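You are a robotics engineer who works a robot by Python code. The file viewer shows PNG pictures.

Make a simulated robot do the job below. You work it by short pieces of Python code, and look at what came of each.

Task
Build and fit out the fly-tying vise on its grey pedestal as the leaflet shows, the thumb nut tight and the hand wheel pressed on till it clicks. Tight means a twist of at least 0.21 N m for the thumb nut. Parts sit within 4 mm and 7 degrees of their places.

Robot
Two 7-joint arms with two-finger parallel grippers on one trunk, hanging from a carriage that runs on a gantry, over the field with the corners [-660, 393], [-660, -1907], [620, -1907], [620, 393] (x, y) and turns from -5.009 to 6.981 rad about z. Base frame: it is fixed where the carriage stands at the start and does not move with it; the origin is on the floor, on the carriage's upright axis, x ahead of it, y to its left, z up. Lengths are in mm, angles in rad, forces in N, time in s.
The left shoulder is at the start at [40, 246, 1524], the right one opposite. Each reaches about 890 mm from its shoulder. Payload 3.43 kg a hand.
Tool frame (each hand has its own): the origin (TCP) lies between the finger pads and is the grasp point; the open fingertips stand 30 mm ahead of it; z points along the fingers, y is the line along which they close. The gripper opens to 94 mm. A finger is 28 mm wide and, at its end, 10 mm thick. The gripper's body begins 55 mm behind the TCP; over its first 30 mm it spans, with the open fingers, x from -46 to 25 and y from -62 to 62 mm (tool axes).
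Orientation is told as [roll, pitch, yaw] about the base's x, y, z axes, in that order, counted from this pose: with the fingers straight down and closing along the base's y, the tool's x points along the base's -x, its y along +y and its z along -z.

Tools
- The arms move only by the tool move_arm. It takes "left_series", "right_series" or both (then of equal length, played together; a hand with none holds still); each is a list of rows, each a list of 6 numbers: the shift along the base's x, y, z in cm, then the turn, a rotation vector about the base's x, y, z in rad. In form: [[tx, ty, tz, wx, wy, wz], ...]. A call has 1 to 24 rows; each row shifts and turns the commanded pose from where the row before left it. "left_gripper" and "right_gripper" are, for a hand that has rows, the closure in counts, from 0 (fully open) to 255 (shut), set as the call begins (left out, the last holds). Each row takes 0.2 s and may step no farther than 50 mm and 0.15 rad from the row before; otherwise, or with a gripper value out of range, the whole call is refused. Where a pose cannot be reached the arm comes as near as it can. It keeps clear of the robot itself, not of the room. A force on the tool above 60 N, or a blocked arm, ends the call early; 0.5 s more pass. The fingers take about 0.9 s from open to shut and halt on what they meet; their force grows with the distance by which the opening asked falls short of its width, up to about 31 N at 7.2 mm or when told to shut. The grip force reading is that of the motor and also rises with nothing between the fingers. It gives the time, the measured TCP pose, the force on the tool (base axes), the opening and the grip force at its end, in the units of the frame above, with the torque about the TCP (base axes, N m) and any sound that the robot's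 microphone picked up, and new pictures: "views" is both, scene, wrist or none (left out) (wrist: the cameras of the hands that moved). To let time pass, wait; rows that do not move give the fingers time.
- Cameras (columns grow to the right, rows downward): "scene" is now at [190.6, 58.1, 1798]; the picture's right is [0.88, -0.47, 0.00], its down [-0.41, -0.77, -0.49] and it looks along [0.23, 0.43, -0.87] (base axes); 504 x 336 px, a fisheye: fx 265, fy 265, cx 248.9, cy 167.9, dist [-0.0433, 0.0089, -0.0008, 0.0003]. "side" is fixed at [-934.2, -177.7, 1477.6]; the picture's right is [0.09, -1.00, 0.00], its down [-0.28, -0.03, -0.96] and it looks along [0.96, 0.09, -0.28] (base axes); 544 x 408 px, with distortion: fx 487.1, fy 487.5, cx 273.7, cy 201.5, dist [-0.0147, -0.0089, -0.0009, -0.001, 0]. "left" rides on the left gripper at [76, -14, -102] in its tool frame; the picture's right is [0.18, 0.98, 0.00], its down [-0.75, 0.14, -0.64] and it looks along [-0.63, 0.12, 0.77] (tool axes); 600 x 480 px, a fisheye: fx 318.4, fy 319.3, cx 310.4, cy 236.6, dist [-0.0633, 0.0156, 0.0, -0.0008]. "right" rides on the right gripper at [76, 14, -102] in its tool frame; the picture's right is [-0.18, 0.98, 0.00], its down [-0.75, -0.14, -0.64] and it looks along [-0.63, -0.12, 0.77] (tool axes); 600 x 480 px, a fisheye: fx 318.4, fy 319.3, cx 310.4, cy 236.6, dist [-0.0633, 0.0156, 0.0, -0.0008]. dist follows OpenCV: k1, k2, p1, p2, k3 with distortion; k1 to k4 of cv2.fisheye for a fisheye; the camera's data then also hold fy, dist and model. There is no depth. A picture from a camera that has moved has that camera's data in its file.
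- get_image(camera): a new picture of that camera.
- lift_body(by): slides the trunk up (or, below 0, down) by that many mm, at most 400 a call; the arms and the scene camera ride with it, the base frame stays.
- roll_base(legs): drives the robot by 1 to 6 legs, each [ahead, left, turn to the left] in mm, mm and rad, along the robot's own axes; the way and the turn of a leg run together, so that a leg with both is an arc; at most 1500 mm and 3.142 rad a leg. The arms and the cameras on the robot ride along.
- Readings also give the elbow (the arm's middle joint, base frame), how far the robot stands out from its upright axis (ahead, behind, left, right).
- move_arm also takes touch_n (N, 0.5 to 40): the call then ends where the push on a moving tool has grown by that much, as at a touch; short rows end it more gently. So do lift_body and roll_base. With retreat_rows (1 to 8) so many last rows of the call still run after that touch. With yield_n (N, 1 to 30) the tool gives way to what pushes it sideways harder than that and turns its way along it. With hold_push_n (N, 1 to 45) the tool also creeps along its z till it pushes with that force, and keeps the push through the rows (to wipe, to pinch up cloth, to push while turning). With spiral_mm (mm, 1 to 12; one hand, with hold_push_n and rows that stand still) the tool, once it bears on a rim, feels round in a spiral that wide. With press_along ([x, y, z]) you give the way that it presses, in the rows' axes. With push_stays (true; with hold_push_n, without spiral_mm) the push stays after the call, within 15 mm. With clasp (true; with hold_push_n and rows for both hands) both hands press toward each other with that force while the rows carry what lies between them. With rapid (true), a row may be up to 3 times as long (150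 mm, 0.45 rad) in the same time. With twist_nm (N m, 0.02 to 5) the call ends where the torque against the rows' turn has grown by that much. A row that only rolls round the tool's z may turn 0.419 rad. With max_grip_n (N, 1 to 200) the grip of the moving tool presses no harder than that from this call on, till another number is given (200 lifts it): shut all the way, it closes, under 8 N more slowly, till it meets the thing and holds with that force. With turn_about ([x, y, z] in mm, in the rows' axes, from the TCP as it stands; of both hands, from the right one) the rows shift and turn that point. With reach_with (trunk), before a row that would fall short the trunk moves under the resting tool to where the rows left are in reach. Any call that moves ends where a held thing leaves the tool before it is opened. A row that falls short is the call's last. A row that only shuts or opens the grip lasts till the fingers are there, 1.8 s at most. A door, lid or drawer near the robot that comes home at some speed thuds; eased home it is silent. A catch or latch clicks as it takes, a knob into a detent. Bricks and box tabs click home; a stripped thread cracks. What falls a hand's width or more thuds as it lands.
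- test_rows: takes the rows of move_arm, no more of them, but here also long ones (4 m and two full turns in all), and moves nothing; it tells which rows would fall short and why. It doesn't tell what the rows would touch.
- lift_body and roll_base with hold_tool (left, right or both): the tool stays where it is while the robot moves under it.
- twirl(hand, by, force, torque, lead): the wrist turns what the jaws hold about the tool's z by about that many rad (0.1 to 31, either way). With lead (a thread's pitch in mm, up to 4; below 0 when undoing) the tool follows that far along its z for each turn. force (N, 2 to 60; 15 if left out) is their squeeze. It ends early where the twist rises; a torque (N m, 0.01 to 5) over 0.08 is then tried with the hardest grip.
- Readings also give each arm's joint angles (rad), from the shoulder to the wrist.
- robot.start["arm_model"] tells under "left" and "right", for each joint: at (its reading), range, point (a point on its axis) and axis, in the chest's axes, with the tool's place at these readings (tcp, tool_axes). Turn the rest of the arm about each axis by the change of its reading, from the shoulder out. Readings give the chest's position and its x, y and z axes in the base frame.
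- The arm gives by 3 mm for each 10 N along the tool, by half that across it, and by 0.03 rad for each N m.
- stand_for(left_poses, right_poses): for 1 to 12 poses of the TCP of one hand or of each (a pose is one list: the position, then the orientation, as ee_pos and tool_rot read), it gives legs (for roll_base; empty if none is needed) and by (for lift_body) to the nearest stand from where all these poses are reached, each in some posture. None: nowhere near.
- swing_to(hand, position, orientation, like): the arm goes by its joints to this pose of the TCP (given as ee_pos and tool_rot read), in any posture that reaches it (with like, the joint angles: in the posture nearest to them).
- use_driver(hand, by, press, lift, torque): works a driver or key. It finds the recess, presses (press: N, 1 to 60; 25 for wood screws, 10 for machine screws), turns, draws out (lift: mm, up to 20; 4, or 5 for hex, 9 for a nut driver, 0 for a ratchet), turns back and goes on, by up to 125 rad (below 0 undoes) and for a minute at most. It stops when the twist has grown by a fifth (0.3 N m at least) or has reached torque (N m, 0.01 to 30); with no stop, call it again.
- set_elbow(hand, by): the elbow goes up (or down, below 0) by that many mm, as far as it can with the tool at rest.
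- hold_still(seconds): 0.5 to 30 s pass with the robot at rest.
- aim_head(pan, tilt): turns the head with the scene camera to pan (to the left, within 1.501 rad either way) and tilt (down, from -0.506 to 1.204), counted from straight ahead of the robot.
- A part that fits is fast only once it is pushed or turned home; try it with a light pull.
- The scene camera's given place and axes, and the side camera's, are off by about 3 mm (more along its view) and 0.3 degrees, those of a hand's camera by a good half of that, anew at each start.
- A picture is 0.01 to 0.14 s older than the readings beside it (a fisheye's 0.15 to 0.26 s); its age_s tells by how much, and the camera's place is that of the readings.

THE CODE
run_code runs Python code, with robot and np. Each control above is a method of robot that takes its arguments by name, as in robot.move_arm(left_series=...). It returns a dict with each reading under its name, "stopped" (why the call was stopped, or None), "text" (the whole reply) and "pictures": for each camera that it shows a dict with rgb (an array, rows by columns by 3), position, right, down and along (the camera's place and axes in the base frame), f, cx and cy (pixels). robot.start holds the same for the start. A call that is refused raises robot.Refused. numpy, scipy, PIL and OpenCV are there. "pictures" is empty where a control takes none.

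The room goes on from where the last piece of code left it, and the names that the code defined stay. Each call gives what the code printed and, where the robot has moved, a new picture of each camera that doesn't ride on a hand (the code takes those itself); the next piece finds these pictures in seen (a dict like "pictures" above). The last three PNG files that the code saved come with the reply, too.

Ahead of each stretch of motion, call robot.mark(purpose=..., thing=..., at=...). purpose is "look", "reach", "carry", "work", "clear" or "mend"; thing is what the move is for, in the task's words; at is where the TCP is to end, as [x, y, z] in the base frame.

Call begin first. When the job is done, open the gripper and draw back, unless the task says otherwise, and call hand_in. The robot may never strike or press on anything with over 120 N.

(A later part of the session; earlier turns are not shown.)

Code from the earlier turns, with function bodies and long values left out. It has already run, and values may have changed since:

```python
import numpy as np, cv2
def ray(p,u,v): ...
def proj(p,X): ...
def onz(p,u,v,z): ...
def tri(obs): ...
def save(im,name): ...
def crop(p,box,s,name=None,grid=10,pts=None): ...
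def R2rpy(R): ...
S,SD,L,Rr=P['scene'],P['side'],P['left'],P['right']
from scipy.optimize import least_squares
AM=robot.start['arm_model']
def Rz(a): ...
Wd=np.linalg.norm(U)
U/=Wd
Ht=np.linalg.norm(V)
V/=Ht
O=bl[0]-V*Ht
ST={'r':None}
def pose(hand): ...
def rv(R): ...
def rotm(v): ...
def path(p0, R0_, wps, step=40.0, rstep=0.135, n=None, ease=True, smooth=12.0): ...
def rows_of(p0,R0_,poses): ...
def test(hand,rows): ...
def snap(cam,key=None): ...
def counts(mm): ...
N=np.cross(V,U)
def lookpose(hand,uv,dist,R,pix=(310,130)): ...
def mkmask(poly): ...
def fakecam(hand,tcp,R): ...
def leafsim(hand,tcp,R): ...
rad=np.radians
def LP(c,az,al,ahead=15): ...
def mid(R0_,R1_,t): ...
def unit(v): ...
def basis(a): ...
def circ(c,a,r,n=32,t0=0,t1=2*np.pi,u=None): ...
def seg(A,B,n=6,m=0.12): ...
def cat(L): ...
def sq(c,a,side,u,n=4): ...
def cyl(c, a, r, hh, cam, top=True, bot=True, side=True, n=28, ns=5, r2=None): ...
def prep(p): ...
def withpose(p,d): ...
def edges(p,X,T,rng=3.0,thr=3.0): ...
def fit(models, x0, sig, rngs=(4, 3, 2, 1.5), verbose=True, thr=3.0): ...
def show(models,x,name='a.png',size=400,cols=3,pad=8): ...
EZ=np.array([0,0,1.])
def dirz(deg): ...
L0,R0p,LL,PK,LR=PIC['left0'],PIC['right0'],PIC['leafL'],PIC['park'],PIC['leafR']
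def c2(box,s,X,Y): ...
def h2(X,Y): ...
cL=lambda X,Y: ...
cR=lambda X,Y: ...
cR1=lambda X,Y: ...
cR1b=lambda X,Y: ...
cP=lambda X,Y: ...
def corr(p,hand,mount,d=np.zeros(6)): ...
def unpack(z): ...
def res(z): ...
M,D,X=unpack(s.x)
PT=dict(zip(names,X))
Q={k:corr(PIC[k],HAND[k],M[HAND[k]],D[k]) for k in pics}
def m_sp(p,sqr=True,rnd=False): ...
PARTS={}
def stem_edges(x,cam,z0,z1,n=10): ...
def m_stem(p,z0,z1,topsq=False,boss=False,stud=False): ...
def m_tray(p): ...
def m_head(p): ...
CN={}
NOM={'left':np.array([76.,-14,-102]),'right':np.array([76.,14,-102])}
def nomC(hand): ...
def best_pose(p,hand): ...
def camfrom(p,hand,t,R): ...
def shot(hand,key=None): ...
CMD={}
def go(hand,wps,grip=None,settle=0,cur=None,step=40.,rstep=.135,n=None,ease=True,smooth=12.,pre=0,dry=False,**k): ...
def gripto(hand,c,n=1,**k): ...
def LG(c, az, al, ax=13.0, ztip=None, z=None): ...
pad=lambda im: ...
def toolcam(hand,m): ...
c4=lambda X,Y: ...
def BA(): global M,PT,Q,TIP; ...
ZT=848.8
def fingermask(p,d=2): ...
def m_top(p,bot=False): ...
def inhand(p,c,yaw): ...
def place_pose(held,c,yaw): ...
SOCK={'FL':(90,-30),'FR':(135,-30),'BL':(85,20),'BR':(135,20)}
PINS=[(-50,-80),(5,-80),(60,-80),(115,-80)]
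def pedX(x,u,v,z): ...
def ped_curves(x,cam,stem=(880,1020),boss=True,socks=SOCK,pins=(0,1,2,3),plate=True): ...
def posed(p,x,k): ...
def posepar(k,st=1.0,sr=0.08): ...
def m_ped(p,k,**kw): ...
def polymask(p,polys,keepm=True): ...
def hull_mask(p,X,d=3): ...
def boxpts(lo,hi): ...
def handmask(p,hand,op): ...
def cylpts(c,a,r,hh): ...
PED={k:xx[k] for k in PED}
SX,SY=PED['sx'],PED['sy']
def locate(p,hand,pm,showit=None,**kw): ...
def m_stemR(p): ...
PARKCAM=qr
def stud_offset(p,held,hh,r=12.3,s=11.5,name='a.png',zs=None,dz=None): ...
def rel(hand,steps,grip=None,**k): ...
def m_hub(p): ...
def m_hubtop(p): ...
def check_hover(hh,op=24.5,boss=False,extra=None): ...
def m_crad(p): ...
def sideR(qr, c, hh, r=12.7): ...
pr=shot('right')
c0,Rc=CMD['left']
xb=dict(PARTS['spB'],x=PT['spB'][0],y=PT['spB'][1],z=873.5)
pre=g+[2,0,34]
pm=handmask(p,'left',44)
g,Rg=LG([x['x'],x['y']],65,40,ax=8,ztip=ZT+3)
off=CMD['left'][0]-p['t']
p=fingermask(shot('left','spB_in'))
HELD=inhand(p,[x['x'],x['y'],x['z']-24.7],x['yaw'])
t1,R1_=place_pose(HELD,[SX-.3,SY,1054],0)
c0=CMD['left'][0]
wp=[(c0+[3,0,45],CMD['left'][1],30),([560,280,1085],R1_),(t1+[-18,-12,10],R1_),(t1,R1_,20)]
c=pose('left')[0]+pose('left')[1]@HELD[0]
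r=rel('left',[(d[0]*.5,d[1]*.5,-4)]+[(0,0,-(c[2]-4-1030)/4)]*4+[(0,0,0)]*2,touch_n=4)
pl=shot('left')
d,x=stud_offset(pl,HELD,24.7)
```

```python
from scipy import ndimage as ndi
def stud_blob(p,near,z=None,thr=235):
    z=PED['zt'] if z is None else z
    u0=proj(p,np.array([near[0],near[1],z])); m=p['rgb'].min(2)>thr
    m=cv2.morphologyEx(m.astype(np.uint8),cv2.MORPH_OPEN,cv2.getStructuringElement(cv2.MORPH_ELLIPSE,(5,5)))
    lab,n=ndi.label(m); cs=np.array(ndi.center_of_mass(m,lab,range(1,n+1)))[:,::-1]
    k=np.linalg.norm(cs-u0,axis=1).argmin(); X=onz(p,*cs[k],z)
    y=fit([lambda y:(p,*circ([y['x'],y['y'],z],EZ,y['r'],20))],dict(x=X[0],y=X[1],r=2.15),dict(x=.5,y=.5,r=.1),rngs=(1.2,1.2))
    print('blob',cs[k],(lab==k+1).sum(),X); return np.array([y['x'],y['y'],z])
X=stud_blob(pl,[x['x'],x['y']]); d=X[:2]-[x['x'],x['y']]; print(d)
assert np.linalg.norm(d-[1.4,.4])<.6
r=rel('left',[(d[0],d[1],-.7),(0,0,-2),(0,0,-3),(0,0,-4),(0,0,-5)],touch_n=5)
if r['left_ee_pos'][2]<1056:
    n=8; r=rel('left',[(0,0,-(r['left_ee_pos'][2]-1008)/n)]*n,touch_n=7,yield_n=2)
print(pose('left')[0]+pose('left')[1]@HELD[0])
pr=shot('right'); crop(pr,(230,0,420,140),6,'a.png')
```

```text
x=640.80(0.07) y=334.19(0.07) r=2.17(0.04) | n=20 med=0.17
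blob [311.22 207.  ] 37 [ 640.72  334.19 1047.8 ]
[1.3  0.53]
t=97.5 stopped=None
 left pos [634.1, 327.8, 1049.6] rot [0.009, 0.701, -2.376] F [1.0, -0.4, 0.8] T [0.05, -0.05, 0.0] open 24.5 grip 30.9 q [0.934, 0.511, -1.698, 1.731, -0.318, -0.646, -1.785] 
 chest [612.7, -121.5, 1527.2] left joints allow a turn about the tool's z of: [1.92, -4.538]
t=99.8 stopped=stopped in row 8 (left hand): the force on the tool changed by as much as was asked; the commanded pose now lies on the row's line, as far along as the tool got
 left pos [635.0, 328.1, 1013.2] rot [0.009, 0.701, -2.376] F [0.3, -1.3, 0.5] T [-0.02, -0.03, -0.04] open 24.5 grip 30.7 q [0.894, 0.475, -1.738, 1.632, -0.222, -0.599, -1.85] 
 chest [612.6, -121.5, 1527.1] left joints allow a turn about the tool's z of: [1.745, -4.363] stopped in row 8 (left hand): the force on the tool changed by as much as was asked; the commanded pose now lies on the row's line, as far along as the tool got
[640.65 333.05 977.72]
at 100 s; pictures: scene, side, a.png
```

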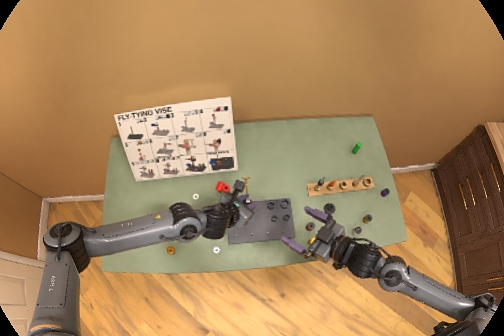

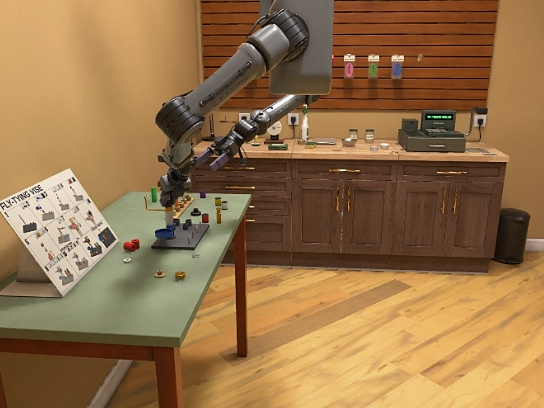

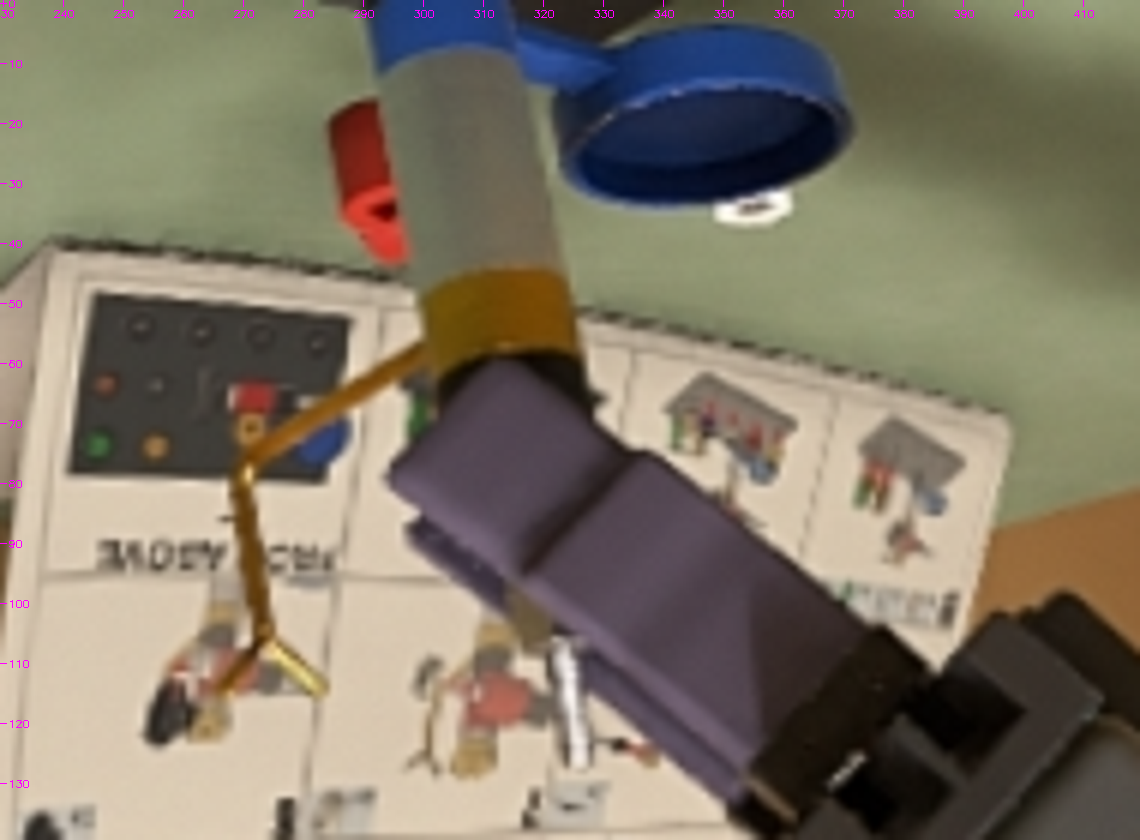

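```python
S2=snap('scene','scene3')
a=crop(S2,(295,135,400,245),8,grid=10); b=crop(SD,(140,175,245,235),8,grid=10)
save(np.vstack([a,b]),'a.png')
crop(PK,(0,0,100,130),8,'b.png')
crop(S,(335,90,415,195),10,'c.png')
```

```text
at 100 s; pictures: a.png, b.png, c.png
```

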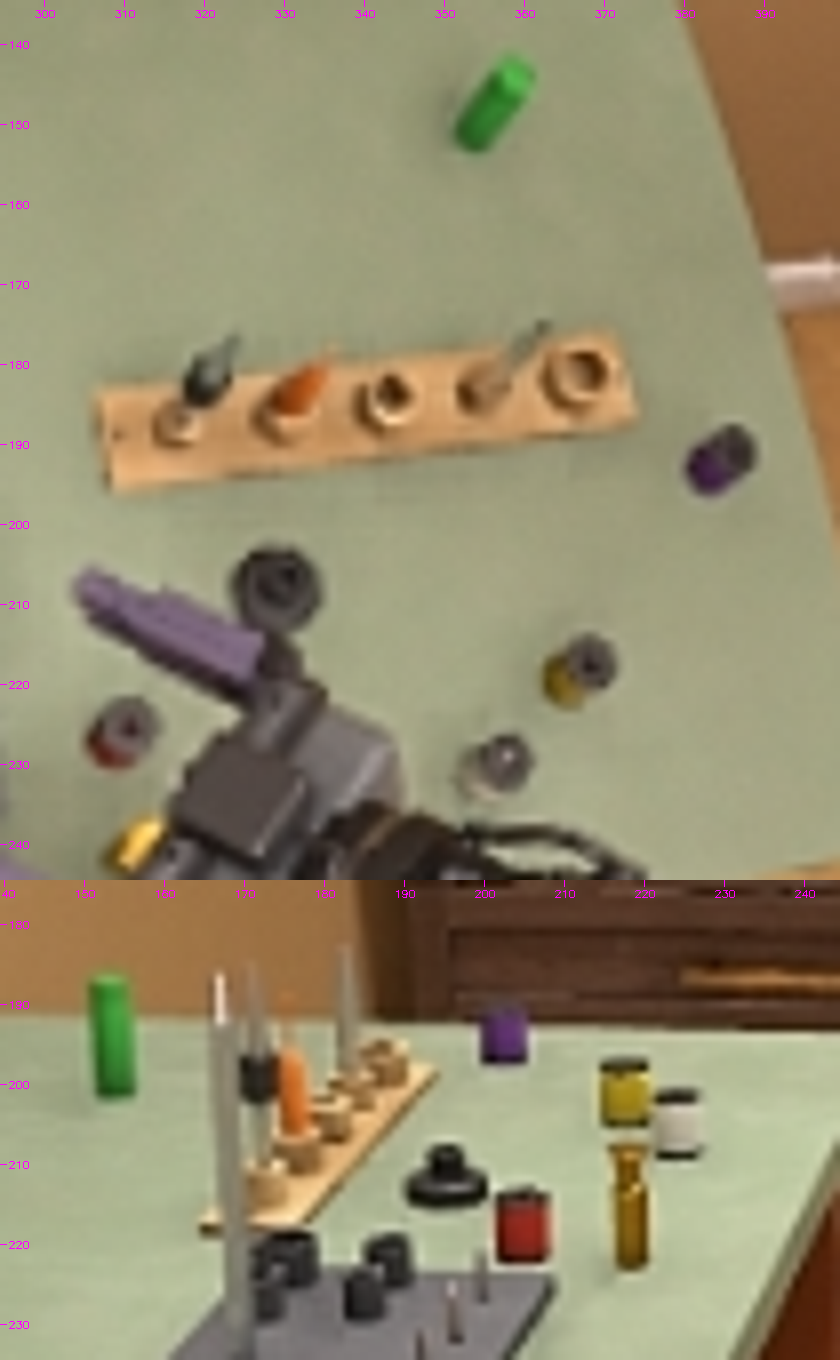

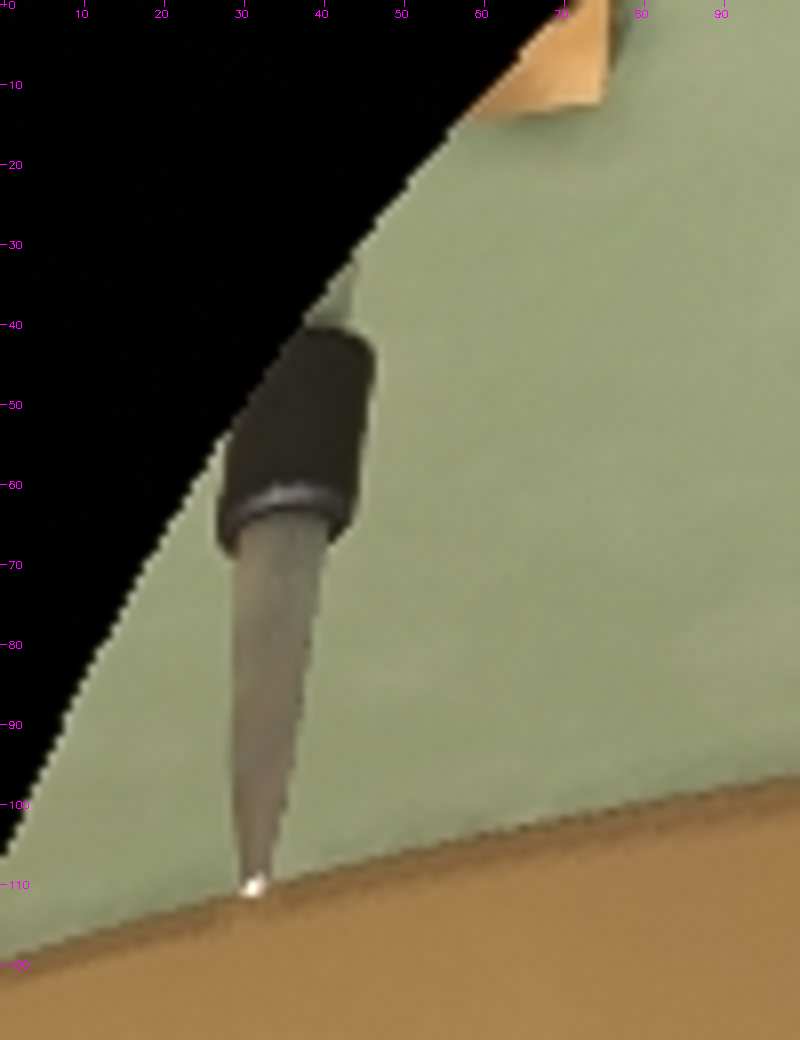

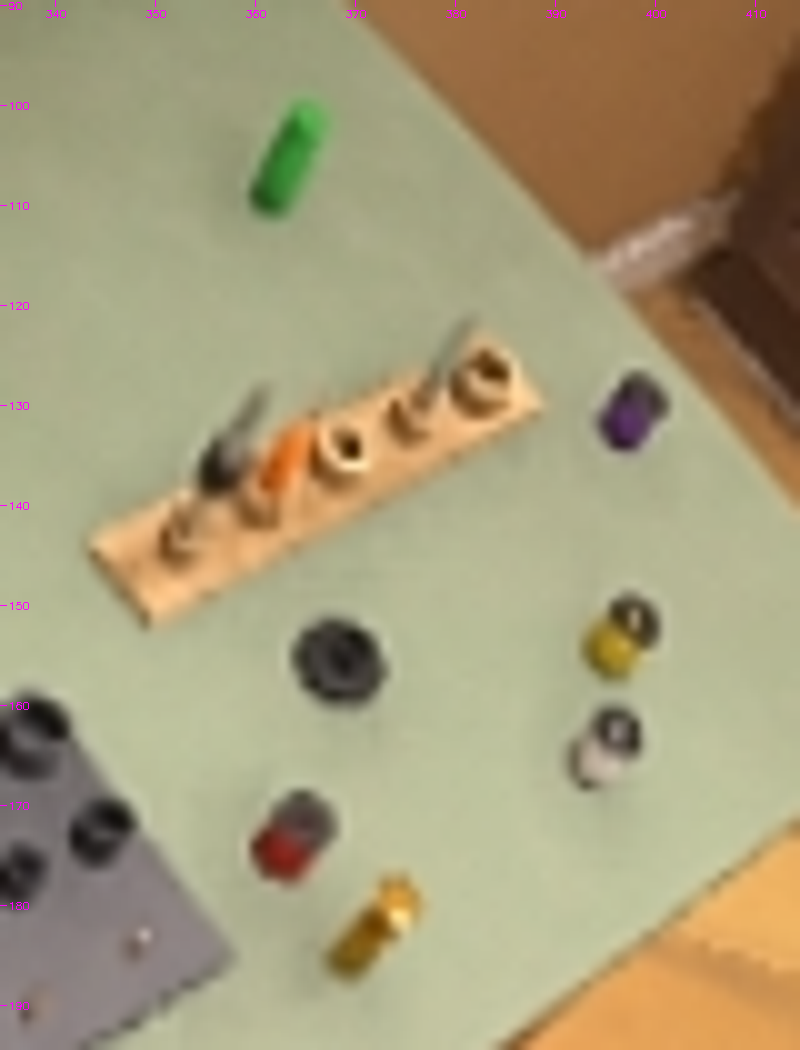

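```python
def pnp(p,obs,st=3.,sr=.3):
    sg=np.array([st]*3+[rad(sr)]*3)
    f=lambda z:np.r_[np.concatenate([(proj(withpose(p,z*sg),X)-uv)/.4 for X,uv in obs]),z]
    s=least_squares(f,np.zeros(6),loss='soft_l1'); print('pnp',s.x*sg*[1,1,1,57,57,57],np.sqrt(np.mean(s.fun[:-6]**2))*.4); return withpose(p,s.x*sg),s.x*sg
cS=lambda X,Y:c2((140,70),4,X,Y); cD=lambda X,Y:c2((0,150),5,X,Y)
QS,_=pnp(S,[(PT[n],cS(*uv)) for n,uv in dict(ring=(495,466),washer=(660,612),pedBL=(613,452),nut=(506,690),spA=(586,493),spB=(591,620),tray=(430,550),grey=(350,498),head=(590,395),BR=(795,370),FR=(823,410),BL=(758,392),FL=(790,428)).items()])
QD,_=pnp(SD,[(PT[n],cD(*uv)) for n,uv in dict(ring=(636,548),washer=(979,529),nut=(901,619),spA=(775,494),spB=(915,539),tray=(654,605),grey=(510,585),head=(677,453),crad=(525,715),stud=(838,183)).items()])
a,b=posepar('E',3,.3); m=m_ped(S2,'E',boss=False,stem=None); xs=fit([m],{**PED,**a},b,rngs=(3,2,1.5)); QS2=posed(S2,xs,'E')
cA=lambda X,Y:c2((295,135),8,X,Y); cB=lambda X,Y:c2((140,175),8,X,Y-880); cC=lambda X,Y:c2((335,90),10,X,Y); cK=lambda X,Y:c2((0,0),8,X,Y)
r1=Q['right1']; pk=Q['park']
RP={}
for n,o in dict(
 jawtip=[(QS2,cA(237,337)),(QD,cB(256,962)),(QS,cC(264,387)),(pk,cK(254,889)),(r1,cR1b(330,847))],
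 collartop=[(QD,cB(259,1056)),(pk,cK(286,524)),(r1,cR1b(432,759))],
 collarbot=[(QD,cB(259,1101)),(r1,cR1b(468,721))],
 wheel=[(QS2,cA(281,578)),(QD,cB(447,1150)),(r1,cR1b(364,472))],
 red=[(QS2,cA(130,724)),(QD,cB(523,1193)),(QS,cC(304,820)),(r1,cR1b(500,176))],
 yellow=[(QS2,cA(591,661)),(QD,cB(625,1061)),(QS,cC(633,621)),(r1,cR1b(66,493))],
 white=[(QS2,cA(508,760)),(QD,cB(676,1094)),(QS,cC(617,732)),(r1,cR1b(111,336))],
 purple=[(QS2,cA(732,450)),(QD,cB(504,1008)),(QS,cC(640,398)),(r1,cR1b(31,811))],
 green=[(QS2,cA(517,75)),(QD,cB(111,977)),(QS,cC(309,117)),(r1,cR1b(310,1220))],
 brass=[(QD,cB(628,1147)),(QS,cC(398,901)),(r1,cR1b(415,12))],
 steel=[(QS2,cA(546,325)),(QD,cB(347,946)),(QS,cC(469,320)),(r1,cR1b(126,928))],
 orangetop=[(QD,cB(290,1048)),(r1,cR1b(343,786)),(QS,cC(297,433))],
 rack0=[(QD,cB(264,1169)),(r1,cR1b(526,669))],rack2=[(QS2,cA(393,388)),(r1,cR1b(317,770)),(QS,cC(349,446))],rack4=[(QS2,cA(586,372)),(r1,cR1b(162,851)),(QS,cC(489,368))]).items():
    RP[n],e=tri([(p,*uv) for p,uv in o]); print(n,RP[n],e)
```

```text
pnp [ 0.61 -0.68 -1.13 -0.23 -0.12 -0.21] 0.2699480622804615
pnp [-0.31  1.02 -0.33 -0.08  0.22  0.03] 0.3148836165791281
Ex=2.91(2.53) Ey=1.14(2.47) Ez=-5.29(1.80) Ea=-0.10(0.15) Eb=-0.13(0.15) Ec=-0.35(0.14) | n=265 med=0.34
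jawtip [909.57 401.48 981.96] [1.35, 0.8, 1.71, 0.51, 0.51]
collartop [909.46 402.54 933.07] [0.48, 0.2, 0.51]
collarbot [911.8  402.96 909.  ] [1.2, 1.2]
wheel [944.61 317.58 875.68] [1.35, 0.98, 0.91]
red [858.31 258.31 881.62] [1.41, 1.23, 0.32, 0.82]
yellow [1091.9   253.57  881.84] [0.82, 0.23, 0.21, 1.08]
white [1039.69  215.16  879.38] [0.38, 0.34, 0.81, 0.83]
purple [1204.22  348.16  879.73] [0.55, 1.01, 0.56, 1.41]
green [1117.39  549.99  915.2 ] [0.31, 0.59, 1.61, 1.27]
brass [853.44 202.81 907.93] [0.5, 0.79, 1.09]
steel [1074.64  401.94  946.97] [1.42, 1.27, 1.77, 0.67]
orangetop [959.39 400.68 923.34] [0.34, 0.61, 0.38]
rack0 [913.72 402.67 872.34] [1.67, 1.67]
rack2 [1019.42  401.05  878.86] [2.73, 2.35, 0.5]
rack4 [1126.85  398.36  881.32] [0.86, 3.16, 2.52]
at 100 s; pictures: none, as the robot has not moved
```

```python
src7=r'''
def _rod(a,t):
    K=np.array([[0,-a[2],a[1]],[a[2],0,-a[0]],[-a[1],a[0],0]]); return np.eye(3)+np.sin(t)*K+(1-np.cos(t))*K@K
_AM={h_:dict(p=np.array(AM[h_]['point']),a=np.array([unit(a) for a in AM[h_]['axis']]),at=np.array(AM[h_]['at']),tcp=np.array(AM[h_]['tcp']),T=np.array(AM[h_]['tool_axes']).T,rg=np.array(AM[h_]['range'])) for h_ in AM}
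def fkj(hand,q):
    m=_AM[hand]; R=np.eye(3); t=np.zeros(3); Ps=np.zeros((7,3)); As=np.zeros((7,3))
    for i in range(7):
        Ps[i]=R@m['p'][i]+t; As[i]=R@m['a'][i]; Ri=_rod(m['a'][i],q[i]-m['at'][i])
        t=t+R@(m['p'][i]-Ri@m['p'][i]); R=R@Ri
    pos=R@m['tcp']+t
    return pos,R@m['T'],np.vstack([np.cross(As,pos-Ps).T,300*As.T]),Ps
def ikf(hand,pos,R,stand,q,it=60,null=0.06):
    A=Rz(stand[3]); pos=A.T@(np.asarray(pos,float)-np.array(stand[:3])); R=A.T@R
    rg=_AM[hand]['rg']; q=np.clip(np.array(q,float),rg[:,0]+.02,rg[:,1]-.02)
    for k in range(it):
        p,Rt,J,Ps=fkj(hand,q); e=np.r_[pos-p,300*rv(R@Rt.T)]; n=np.linalg.norm(e)
        if n>100: e*=100/n
        g=np.exp(-(q-rg[:,0])/.25)-np.exp(-(rg[:,1]-q)/.25)
        w=np.clip(np.minimum(q-rg[:,0],rg[:,1]-q)/.15,.05,1)
        Ji=(w[:,None]*J.T)@np.linalg.inv(J@(w[:,None]*J.T)+60*np.eye(6))
        dq=Ji@e+((np.eye(7)-Ji@J)@g*null*5 if k<it-6 else 0)
        q=np.clip(q+np.clip(dq,-.3,.3),rg[:,0]+.02,rg[:,1]-.02)
    p,Rt,J,Ps=fkj(hand,q)
    return q,np.linalg.norm(np.r_[pos-p,300*rv(R@Rt.T)]),np.min(np.minimum(q-rg[:,0],rg[:,1]-q)),Ps@A.T+np.array(stand[:3])
SEEDS=[[0.5,0.1,-0.4,1.4,0,-1.2,-2.4],[0.9,0.6,-1.7,1.5,-.5,-0.3,-1.5],[0.3,0.2,0.3,1.4,0,-1.0,2.5],[0.3,0.7,-0.8,1.4,-0.6,0.7,0.5],[0.5,0.1,-0.4,1.4,0,-1.7,0.4],[1.2,0.4,-1.7,1.5,-1,-0.5,1.9]]
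def ikall(hand,pos,R,stand):
    o=[ikf(hand,pos,R,stand,s) for s in SEEDS]
    return min(o,key=lambda a:(a[1]>1.5,-a[2] if a[1]<=1.5 else a[1]))
def stand():
    r=ST['r']; b=r['robot x, y, heading']; return [b[0],b[1],r['chest position'][2],b[2]]
def report(L,st):
    for nm,hand,pos,R in L:
        q,e,mg,Ps=ikall(hand,pos,R,st); print('%-10s %-5s err %5.1f margin %.2f'%(nm,hand,e,mg),q,'elbow',Ps[3].round())
FLIP=np.diag([-1.,-1,1])
'''
open('lib7.py','w').write(src7); exec(src7)
hc=np.array([568.5,432.9,0])+dirz(154.3)*13.3
Lc=[]
for al in (10,20,30):
    Lc+=[('pick%d'%al,'left',*LG(hc,64.3,al,ax=3,ztip=ZT+3)),('place%d'%al,'left',*LG([SX,SY-13.3],180,al,ax=3,ztip=1057))]
hb=np.array([568.5,432.9,0])+dirz(154.3)*25.9
for al in (0,15):
    Lc+=[('pickb%d'%al,'left',*LG(hb,-25.7,al,ax=3,ztip=ZT+3)),('placeb%d'%al,'left',*LG([SX,SY-26],90,al,ax=3,ztip=1057))]
Lc+=[('nut','left',*LG([SX,SY],90,0,ax=0,ztip=1048))]
for st in (stand(),[612,-40,1527,1.578],[612,-60,1470,1.578]):
    print(st); report(Lc,st)
```

```text
[612.2, -119.8, 1527.1, 1.578]
pick10     left  err   0.0 margin 0.31 [ 0.71 -0.09 -0.75  0.38 -0.5  -0.74 -2.52] elbow [ 415.  155. 1287.]
place10    left  err   0.0 margin 0.22 [ 1.52 -0.19 -2.13  1.27 -1.21  0.09  1.47] elbow [ 452.  246. 1494.]
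pick20     left  err   0.0 margin 0.49 [ 0.83  0.09 -1.54  0.66 -0.56 -0.36 -1.73] elbow [ 364.  171. 1299.]
place20    left  err   0.0 margin 0.06 [ 1.48 -0.34 -2.18  1.06 -1.37  0.15  1.42] elbow [ 502.  227. 1481.]
pick30     left  err   0.0 margin 0.61 [ 0.77  0.2  -1.57  0.85 -0.31 -0.39 -1.79] elbow [ 326.  154. 1284.]
place30    left  err  31.4 margin 0.02 [ 0.53 -0.17 -0.97  1.21  0.02 -1.99 -0.73] elbow [ 448.  102. 1253.]
pickb0     left  err  18.0 margin 0.08 [ 0.8  -0.25 -0.22  0.11  0.01 -0.94  1.43] elbow [ 455.  175. 1322.]
placeb0    left  err   0.0 margin 0.38 [ 1.49 -0.   -2.05  1.47 -1.09 -0.03 -0.09] elbow [ 393.  255. 1487.]
pickb15    left  err  92.0 margin 0.11 [ 0.88 -0.19  0.18  0.15 -0.01 -0.95  1.18] elbow [ 423.  195. 1338.]
placeb15   left  err   0.0 margin 0.35 [ 1.47  0.01 -2.03  1.62 -1.12 -0.39  0.03] elbow [ 387.  255. 1479.]
nut        left  err   0.0 margin 0.37 [ 1.46 -0.02 -2.04  1.33 -1.1  -0.   -0.2 ] elbow [ 399.  253. 1476.]
[612, -40, 1527, 1.578]
pick10     left  err   0.0 margin 0.58 [ 0.81  0.18 -1.56  0.93 -0.77 -0.51 -1.53] elbow [ 334.  244. 1294.]
place10    left  err   0.0 margin 0.23 [ 1.54 -0.17 -2.13  1.56 -1.19  0.01  1.73] elbow [ 447.  328. 1502.]
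pick20     left  err   0.0 margin 0.70 [ 0.74  0.3  -1.56  1.11 -0.52 -0.58 -1.64] elbow [ 295.  224. 1282.]
place20    left  err   0.0 margin 0.08 [ 1.52 -0.32 -2.16  1.4  -1.34  0.1   1.71] elbow [ 493.  312. 1495.]
pick30     left  err   0.0 margin 0.77 [ 0.68  0.37 -1.6   1.2  -0.22 -0.59 -1.78] elbow [ 271.  202. 1272.]
place30    left  err  41.8 margin 0.02 [ 1.47 -0.38 -2.24  1.2  -1.45  0.19  1.64] elbow [ 512.  301. 1478.]
pickb0     left  err   0.0 margin 0.39 [ 0.48 -0.01 -0.57  0.77 -0.57 -1.12  2.16] elbow [ 386.  177. 1238.]
placeb0    left  err   0.0 margin 0.37 [ 1.5  -0.   -2.06  1.73 -1.09 -0.14  0.13] elbow [ 391.  335. 1488.]
pickb15    left  err   0.0 margin 0.37 [ 0.55 -0.03 -0.34  0.56 -0.8  -0.99  2.12] elbow [ 386.  201. 1255.]
placeb15   left  err   0.0 margin 0.30 [ 1.49 -0.06 -2.1   1.83 -1.16 -0.45  0.31] elbow [ 409.  333. 1486.]
nut        left  err   0.0 margin 0.37 [ 1.47  0.01 -2.05  1.62 -1.09 -0.12  0.03] elbow [ 389.  334. 1479.]
[612, -60, 1470, 1.578]
pick10     left  err   0.0 margin 0.60 [ 1.03  0.21 -1.78  1.09 -0.86 -0.38 -1.24] elbow [ 323.  264. 1291.]
place10    left  err   0.0 margin 0.23 [ 1.72 -0.17 -2.12  1.62 -1.16  0.15  1.75] elbow [ 446.  307. 1503.]
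pick20     left  err   0.0 margin 0.75 [ 0.85  0.35 -1.56  1.25 -0.67 -0.61 -1.49] elbow [ 277.  226. 1254.]
place20    left  err   0.0 margin 0.09 [ 1.7  -0.31 -2.15  1.47 -1.32  0.24  1.72] elbow [ 491.  294. 1493.]
pick30     left  err   0.0 margin 0.83 [ 0.77  0.43 -1.57  1.36 -0.37 -0.66 -1.67] elbow [ 250.  202. 1241.]
place30    left  err  34.9 margin 0.02 [ 1.65 -0.38 -2.21  1.28 -1.45  0.32  1.63] elbow [ 513.  285. 1476.]
pickb0     left  err   0.0 margin 0.38 [ 1.19  0.01 -2.15  0.86 -0.89  0.05 -2.62] elbow [ 385.  286. 1327.]
placeb0    left  err   0.0 margin 0.40 [ 1.68  0.   -2.06  1.79 -1.07  0.    0.18] elbow [ 391.  317. 1492.]
pickb15    left  err   0.0 margin 0.36 [ 1.2   0.09 -2.2   0.87 -0.71  0.33 -2.64] elbow [ 357.  289. 1331.]
placeb15   left  err   0.0 margin 0.34 [ 1.69 -0.06 -2.09  1.91 -1.13 -0.29  0.36] elbow [ 411.  314. 1496.]
nut        left  err   0.0 margin 0.39 [ 1.65  0.   -2.06  1.68 -1.07  0.02  0.08] elbow [ 389.  317. 1481.]
at 100 s; pictures: none, as the robot has not moved
```

```python
tc=toolcam('left',M['left'])
for nm,uv in dict(railFL=(139,265),railFR=(488,305),railBL=(110,327),railBR=(510,360),housL=(81,430),housR=(528,450),housFL=(110,350),housFR=(505,372)).items():
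    o,d=ray(tc,*uv); print(nm,[ (o+d*(xx_-o[0])/d[0]).round(1) for xx_ in (22,25,32)])
pr=shot('right'); qr=dict(PARKCAM,rgb=pr['rgb'])
for nm,uv in dict(corner=(269.8,77),fork=(273,107.5),tipA=(265.5,115),tipB=(283.3,115)).items():
    o,d=ray(qr,*uv); xs_={'corner':SX,'fork':SX,'tipA':SX+12,'tipB':SX-12}[nm]; print(nm,o+d*(xs_-o[0])/d[0])
crop(qr,(280,20,480,260),4,'a.png')
```

```text
railFL [array([ 22. , -47. , -54.1]), array([ 25. , -45.3, -56.7]), array([ 32. , -41.2, -62.7])]
railFR [array([ 22. ,  47.9, -53.9]), array([ 25. ,  44.5, -56.5]), array([ 32. ,  36.6, -62.5])]
railBL [array([ 22. , -47.4, -72.8]), array([ 25. , -45.6, -74.4]), array([ 32. , -41.6, -78. ])]
railBR [array([ 22. ,  48.4, -73. ]), array([ 25. ,  45. , -74.6]), array([ 32. ,  37. , -78.2])]
housL [array([ 22. , -46.4, -96.7]), array([ 25. , -44.7, -97. ]), array([ 32. , -40.8, -97.6])]
housR [array([ 22. ,  45.9, -99.2]), array([ 25. ,  42.6, -99.3]), array([ 32. ,  34.9, -99.7])]
housFL [array([ 22. , -45.3, -78.1]), array([ 25. , -43.7, -79.3]), array([ 32. , -39.9, -82.3])]
housFR [array([ 22. ,  45. , -76.4]), array([ 25. ,  41.8, -77.8]), array([ 32. ,  34.2, -81. ])]
corner [640.23 410.67 963.89]
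fork [ 640.23  413.51 1003.19]
tipA [ 652.23  413.47 1012.54]
tipB [ 628.23  411.99 1013.24]
at 100 s; pictures: a.png
```

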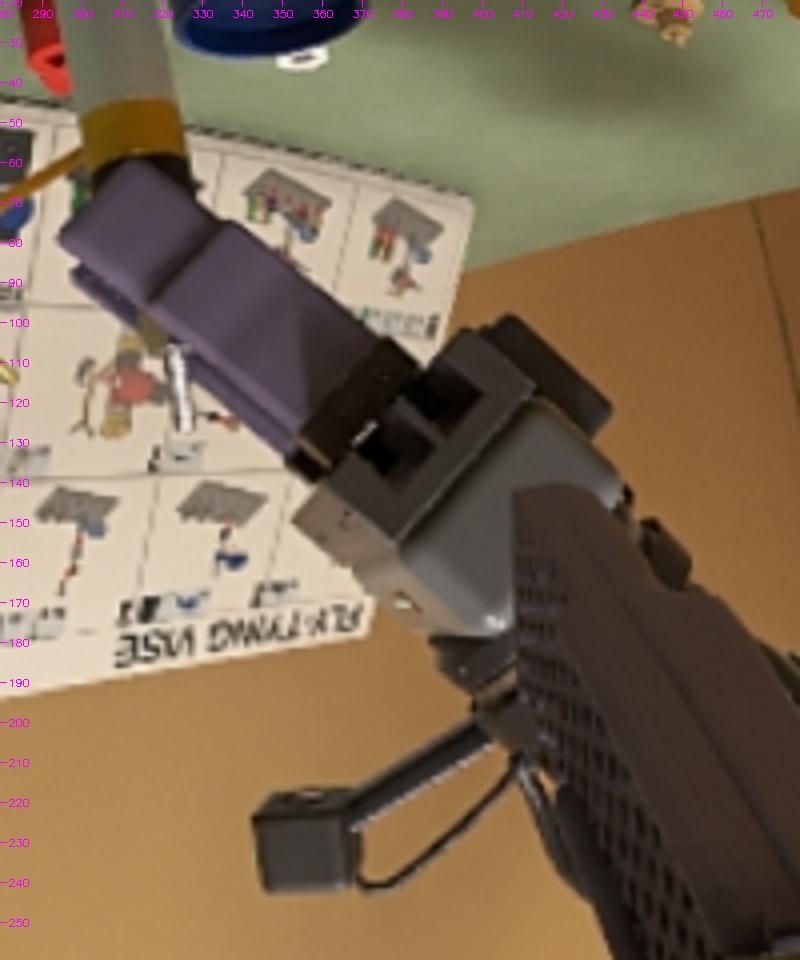

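```python
c0,Rc=CMD['left']
g,Rg=LG(hc,64.3,14,ax=4,ztip=ZT+3); pre=g+[-3,0,36]
wp=[(c0-dirz(44)*42+EZ*10,Rc,25),([555,330,1020],mid(Rc,Rg,.45)),([540,425,975],Rg),(pre,Rg,25)]
go('left',wp,dry=True)
t1,R1_=LG([SX,SY-13.3],180,14,ax=4,ztip=1057)
rows=rows_of(c0,Rc,[(pre,Rg),(g,Rg),(g+[-10,0,170],Rg),([580,370,1110],mid(Rg,R1_,.5)),(t1,R1_),(t1-EZ*55,R1_)]); test('left',rows)
```

```text
left 10 rows: every row is in reach
left 6 rows: every row is in reach
at 100 s; pictures: scene, side
```

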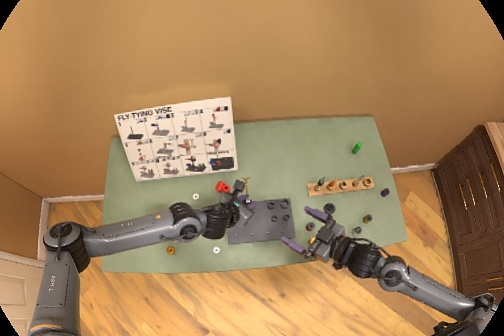

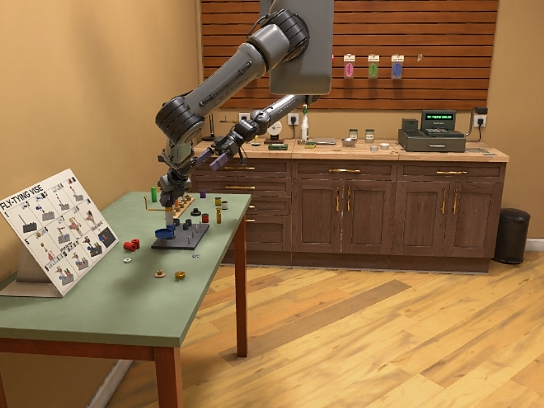

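```python
src8=r'''
def boxsurf(lo,hi,st=5.):
    g=[np.linspace(min(a,b),max(a,b),max(2,int(np.ceil(abs(b-a)/st))+1)) for a,b in zip(lo,hi)]
    X=np.stack(np.meshgrid(*g,indexing='ij'),-1); m=np.zeros(X.shape[:3],bool); m[[0,-1]]=1; m[:,[0,-1]]=1; m[:,:,[0,-1]]=1
    return X[m]
def handpts(hand,op):
    sy=-1 if hand=='left' else 1; D={}
    D['finger']=np.vstack([boxsurf([-14,s*op/2,12],[14,s*(op/2+10),30],3) for s in (-1,1)]+[boxsurf([-14,s*op/2,-55],[14,s*(op/2+15),12],4) for s in (-1,1)])
    D['body']=np.vstack([boxsurf([-26,-46,-118],[26,46,-55],7),boxsurf([-46,-25,-105],[-25,25,-60],7)])
    D['wrist']=np.vstack([circ([0,0,z],EZ,44,24)[0] for z in np.arange(-235,-115,10)])
    cc=NOM[hand]-CN[hand][:,2]*12
    D['cam']=np.vstack([cc+boxsurf([-16]*3,[16]*3,8)@CN[hand].T]+[circ(cc+(np.array([30,sy*6,-140])-cc)*t,[1,0,.5],9,6)[0] for t in np.linspace(0,1,7)])
    return D
def dcyl(X,A,B,r):
    A=np.asarray(A,float);B=np.asarray(B,float); L=np.linalg.norm(B-A); a=(B-A)/L; s=(X-A)@a; rr=np.linalg.norm(X-A-s[:,None]*a,axis=1)-r; ax=np.maximum(-s,s-L)
    return np.where((rr<0)&(ax<0),np.maximum(rr,ax),np.hypot(np.maximum(rr,0),np.maximum(ax,0)))
def dbox(X,lo,hi):
    d=np.maximum(np.array(lo)-X,X-np.array(hi)); return np.where((d<0).all(1),d.max(1),np.linalg.norm(np.maximum(d,0),axis=1))
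def up_(x,y,z0,z1,r): return lambda X:dcyl(X,[x,y,z0],[x,y,z1],r)
def leafd(X):
    l=np.stack([(X-O)@U,(X-O)@V,(X-O)@N],1); return dbox(l,[0,0,-60],[Wd,Ht,2])
def clearance(hand,poses,op,skip=(),lim=25,sub=3,extra=None):
    D=handpts(hand,op); best={}
    if extra is not None: D['held']=extra
    PP=[poses[0]]
    for (a,A),(b,B) in zip(poses[:-1],poses[1:]): PP+=[(a+(b-a)*t,rotm(t*rv(B@A.T))@A) for t in np.linspace(0,1,sub+1)[1:]]
    for i,(p_,R) in enumerate(PP):
        for k,X in D.items():
            W=p_+X@R.T
            for n,f in OB.items():
                if n in skip: continue
                d=f(W).min()
                if d<best.get(n,(lim,))[0]: best[n]=(round(float(d),1),k,round(i/sub,1))
    print('clearance',best)
def chk(hand,wps,op,cur=None,skip=(),extra=None,lim=25,**k):
    p,R=cur if cur is not None else CMD[hand]
    clearance(hand,[(p,R)]+path(p,R,wps,**k),op,skip,extra=extra,lim=lim)
'''
open('lib8.py','w').write(src8); exec(src8)
OB=dict(table=lambda X:dbox(X,[40,135,800],[1270,745,ZT]),leaflet=leafd,plate=lambda X:dbox(X,[560,227,849],[800,377,861.5]),
 stack=up_(SX,SY,861,1002.5,13),stem=up_(SX,SY,1002,1048,6.5),dish=up_(SX-65.5,SY,897,911,29.5),
 rod=lambda X:dcyl(X,[SX,SY,964],[SX,413,964],2),fork=lambda X:np.minimum(dcyl(X,[SX,412,962],[SX,412,1004],2),dbox(X,[626,410,1003],[654,415,1015])),
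 pins=lambda X:np.min([dcyl(X,[SX+u,SY+v,861],[SX+u,SY+v,886],2.5) for u,v in PINS],0),
 socks=lambda X:np.min([dcyl(X,[SX+u,SY+v,861],[SX+u,SY+v,883],PED[k+'r']) for k,(u,v) in SOCK.items()],0),
 ring=up_(450,417,849,856,11),nut=up_(347.4,217.2,849,865,15),stand=up_(352,285,849,876,15),
 rack=lambda X:dbox(X,[868,376,849],[1165,427,856]),racks=lambda X:np.min([dcyl(X,[x_,401,849],[x_,401,878],r_) for x_,r_ in ((910,9),(962,12),(1018,13),(1073,9),(1127,16))],0),
 jaws=lambda X:np.minimum(dcyl(X,[910,402,909],[910,402,933],9.5),dcyl(X,[910,402,860],[910,402,982],5.5)),
 orange=lambda X:np.minimum(dcyl(X,[961,401,860],[961,401,924],7),dcyl(X,[961,401,924],[961,401,952],1.5)),steel=up_(1074,402,860,947,5),
 wheel=lambda X:np.minimum(dcyl(X,[944.6,317.6,849],[944.6,317.6,862],21),dcyl(X,[944.6,317.6,849],[944.6,317.6,876],8.5)),
 brass=up_(853.4,202.8,849,908,9),green=up_(1117.4,550,849,916,11),**{k:up_(RP[k][0],RP[k][1],849,881,13) for k in ('red','yellow','white','purple')})
chk('left',wp+[(g,Rg)],68)
robot.mark(purpose='clear',thing='black spacer',at=(c0-dirz(44)*42+EZ*10).tolist())
gripto('left',counts(44),1,quiet=True)
robot.mark(purpose='reach',thing='red head',at=g.tolist())
go('left',wp,grip=counts(68),settle=2)
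p=shot('left','head_pre'); pm=handmask(p,'left',68)
x=fit([m_head(pm)],dict(PARTS['head'],y=432.9,z=876.3),dict(x=2,y=2,z=.3,r=.3,s=.5,yaw=2),rngs=(5,3,2,1.5))
show([m_head(pm)],x,'a.png',size=600); crop(p,(0,0,600,480),2,'b.png',grid=50)
```

```text
clearance {'stack': (12.0, 'finger', 3.3), 'stem': (18.2, 'finger', 3.3), 'table': (3.0, 'finger', 11.0)}
t=103.3 stopped=None
 left pos [550.7, 435.4, 921.2] rot [-0.001, 0.244, -2.023] F [-0.2, 0.3, -0.2] T [0.0, 0.0, 0.02] open 67.7 grip 0.1 q [0.939, 0.106, -1.592, 0.735, -0.764, -0.353, -1.58] 
 chest [612.6, -121.5, 1527.2] left joints allow a turn about the tool's z of: [2.269, -4.363]
 read-cmd [-1.08  0.34  0.9 ] [ 0.01  0.06 -0.2 ]
x=569.76(0.05) y=432.79(0.10) z=876.31(0.25) r=12.86(0.05) s=11.27(0.15) yaw=154.18(0.17) | n=116 med=0.25
at 103 s; pictures: scene, side, a.png, b.png
```

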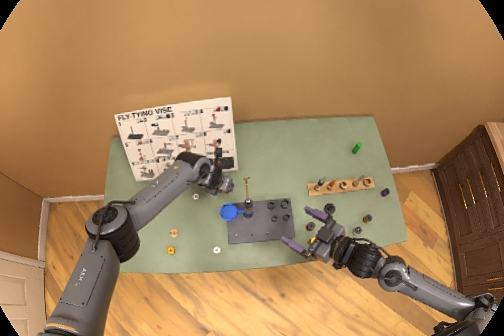

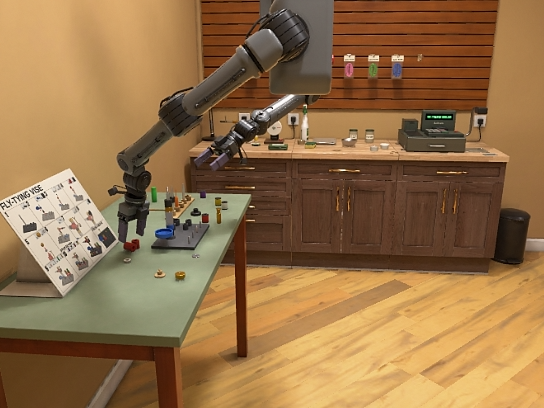

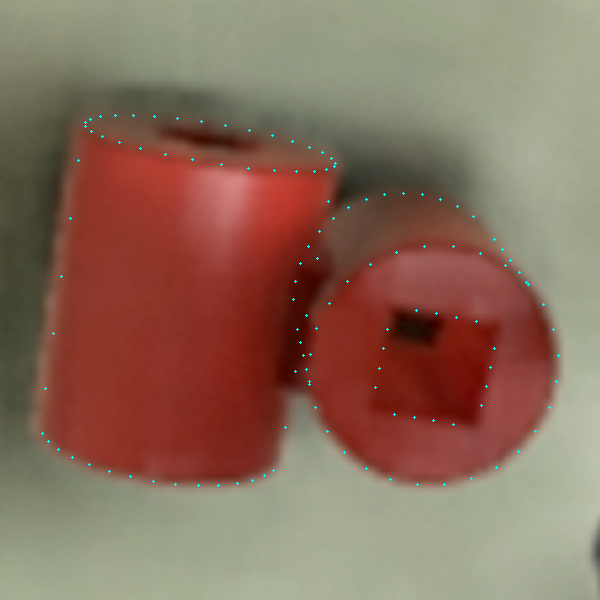

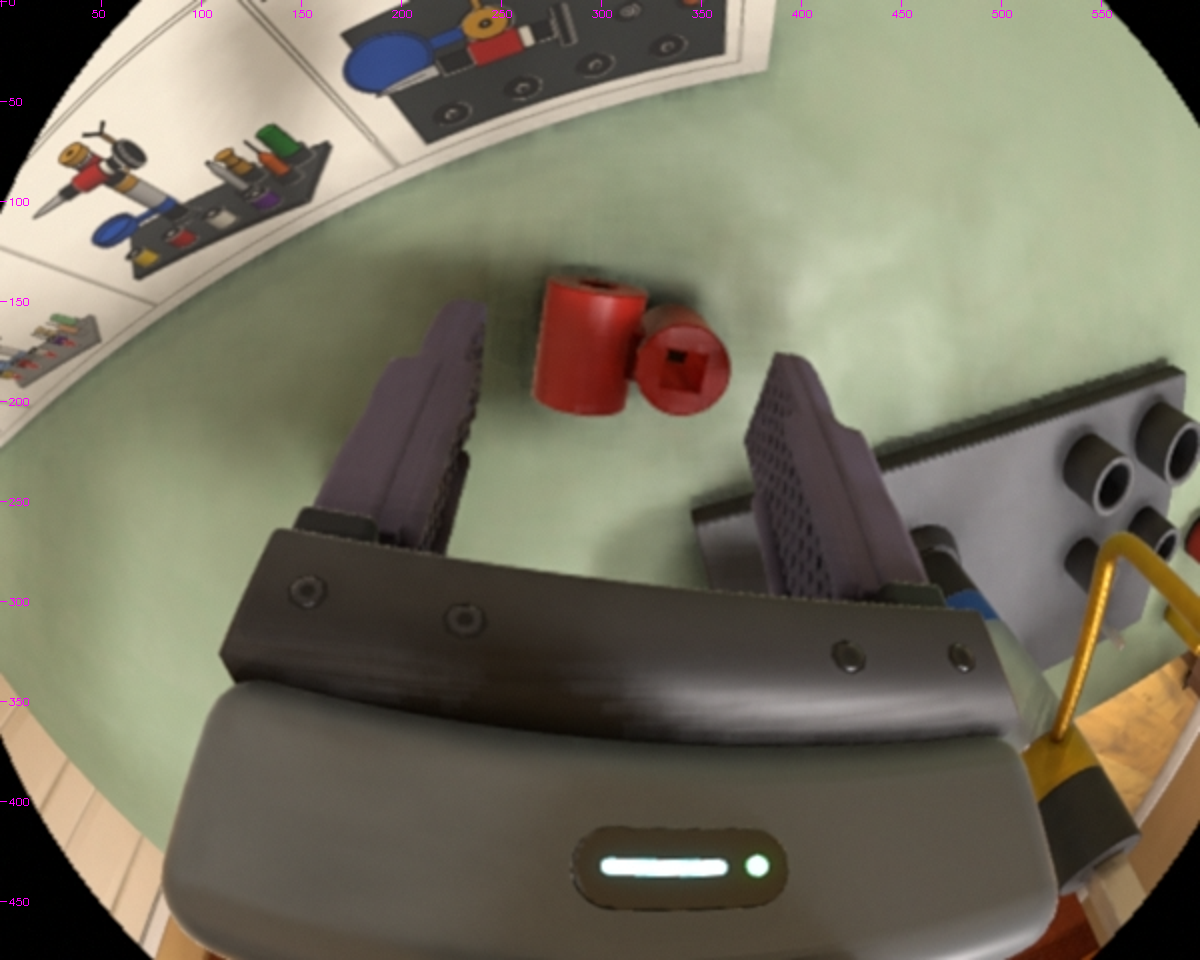

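```python
hc=np.array([x['x'],x['y'],0])+dirz(x['yaw'])*13.3
g,Rg=LG(hc,x['yaw']-90,14,ax=5,ztip=ZT+3)
off=CMD['left'][0]-p['t']; print(off)
go('left',[(g+off,Rg)],step=12)
r=gripto('left',255,2)
p=shot('left','head_in'); pm=handmask(p,'left',53)
x=fit([m_head(pm)],x,dict(x=2,y=2,r=.3,s=.5,yaw=2),rngs=(4,2,1.5))
show([m_head(pm)],x,'a.png',size=600,pad=15); XH=x
HELD=inhand(p,[x['x'],x['y'],x['z']-27.5],x['yaw']-270); print(HELD[0],p['t'])
t1,R1_=place_pose(HELD,[SX,SY,1054],0); print(t1,R2rpy(R1_))
c0,Rc=CMD['left']
wp=[(c0+[-8,0,50],Rc,30),([535,405,1030],mid(Rc,R1_,.2)),([575,350,1105],mid(Rc,R1_,.7)),(t1+[-15,3,12],R1_),(t1,R1_,15)]
rows=go('left',wp,dry=True); chk('left',wp,52)
```

```text
[ 0.29 -0.08 -1.08]
t=104.6 stopped=None
 left pos [555.9, 433.3, 883.1] rot [-0.001, 0.244, -2.023] F [0.0, -0.1, -0.6] T [0.02, 0.04, 0.02] open 67.7 grip 0.0 q [0.888, -0.052, -1.625, 0.412, -0.677, -0.227, -1.688] 
 chest [612.7, -121.5, 1527.2] left joints allow a turn about the tool's z of: [2.094, -4.189]
 read-cmd [ 0.   -0.7  -0.12] [ 0.01  0.06 -0.07]
t=105.8 stopped=None
 left pos [555.7, 432.9, 883.1] rot [-0.001, 0.246, -2.023] F [0.6, -0.3, -0.2] T [0.0, 0.02, 0.02] open 52.0 grip 31.0 q [0.887, -0.047, -1.625, 0.424, -0.675, -0.232, -1.684] 
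 chest [612.6, -121.5, 1527.2] left joints allow a turn about the tool's z of: [2.094, -4.189]
x=570.77(0.07) y=432.34(0.05) r=12.94(0.05) s=11.35(0.15) yaw=154.06(0.15) | n=94 med=0.27
[-3.12 13.81 34.9 ] [556.05 433.42 883.47]
[ 645.7   318.59 1088.65] [-0.    0.25 -0.  ]
left 19 rows: every row is in reach
clearance {'table': (1.9, 'finger', 0.0), 'dish': (23.9, 'body', 0.0), 'stem': (11.9, 'finger', 19.0)}
at 106 s; pictures: scene, side, a.png
```

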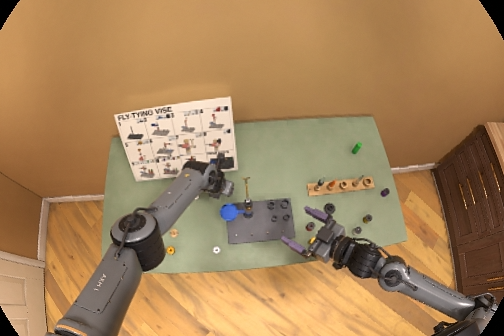

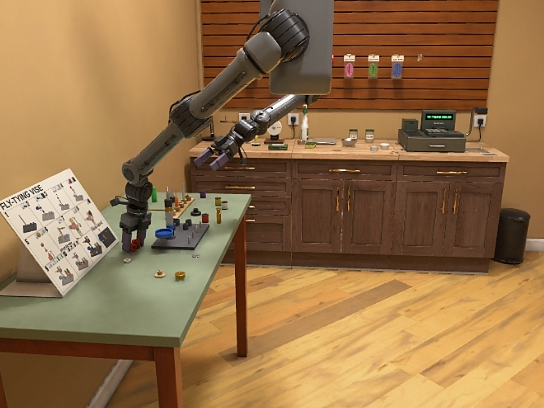

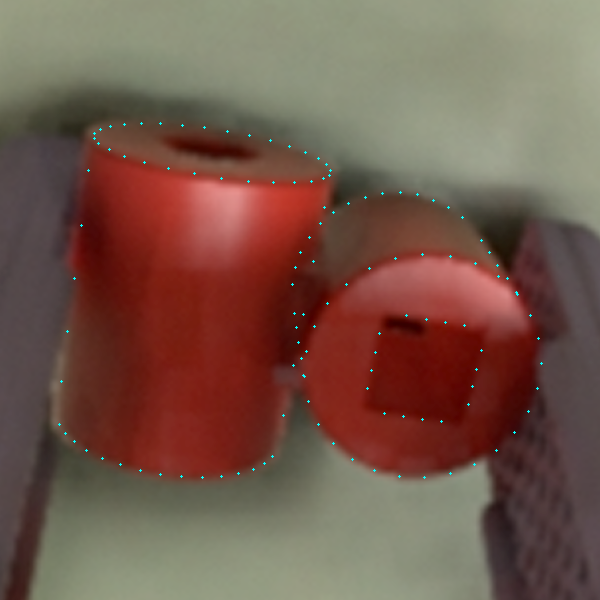

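```python
robot.mark(purpose='carry',thing='red head',at=place_pose(HELD,[SX,SY,1002.5],0)[0].tolist())
go('left',wp,settle=1)
pl=shot('left')
c=pl['t']+pl['R']@HELD[0]; print(c)
d=np.array([SX,SY])-c[:2]
assert np.linalg.norm(d)<4
r=rel('left',[(d[0]*.7,d[1]*.7,-4)]+[(0,0,-(c[2]-4-1029.5)/4)]*4+[(0,0,0)]*2,touch_n=4)
ex=np.vstack([cylpts([SX+17,SY-26,1043],[1,0,0],14,34)])
ql,qr,c=check_hover(27.5,op=52,extra=ex)
crop(ql,(150,60,480,300),4,'a.png',grid=20)
```

```text
t=110.0 stopped=None
 left pos [644.9, 320.5, 1088.6] rot [-0.004, 0.248, 0.003] F [-0.1, 0.2, -0.5] T [0.01, 0.03, 0.03] open 52.0 grip 30.9 q [1.415, -0.216, -2.0, 1.119, -1.391, -0.014, 1.37] 
 chest [611.3, -121.0, 1525.8] left joints allow a turn about the tool's z of: [4.712, -1.571]
 read-cmd [-0.8   1.91 -0.05] [-0.05  0.13  0.22]
[ 640.08  333.21 1054.  ]
t=111.6 stopped=None
 left pos [643.9, 319.3, 1063.8] rot [-0.004, 0.248, 0.001] F [-0.3, -0.5, -1.2] T [-0.01, 0.01, 0.0] open 52.0 grip 31.1 q [1.4, -0.246, -2.084, 1.08, -1.321, 0.021, 1.372] 
 chest [611.3, -121.0, 1525.4] left joints allow a turn about the tool's z of: [4.538, -1.745]
Ex=-0.26(0.38) Ey=0.06(0.36) Ez=-0.87(0.28) Ea=-0.02(0.06) Eb=0.02(0.06) Ec=0.08(0.04) | n=117 med=0.19
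bottom centre [ 638.72  332.37 1028.22] need [ 1.52 -0.07] rot [-0.07  0.1   0.2 ]
at 112 s; pictures: scene, side, b.png, a.png
```

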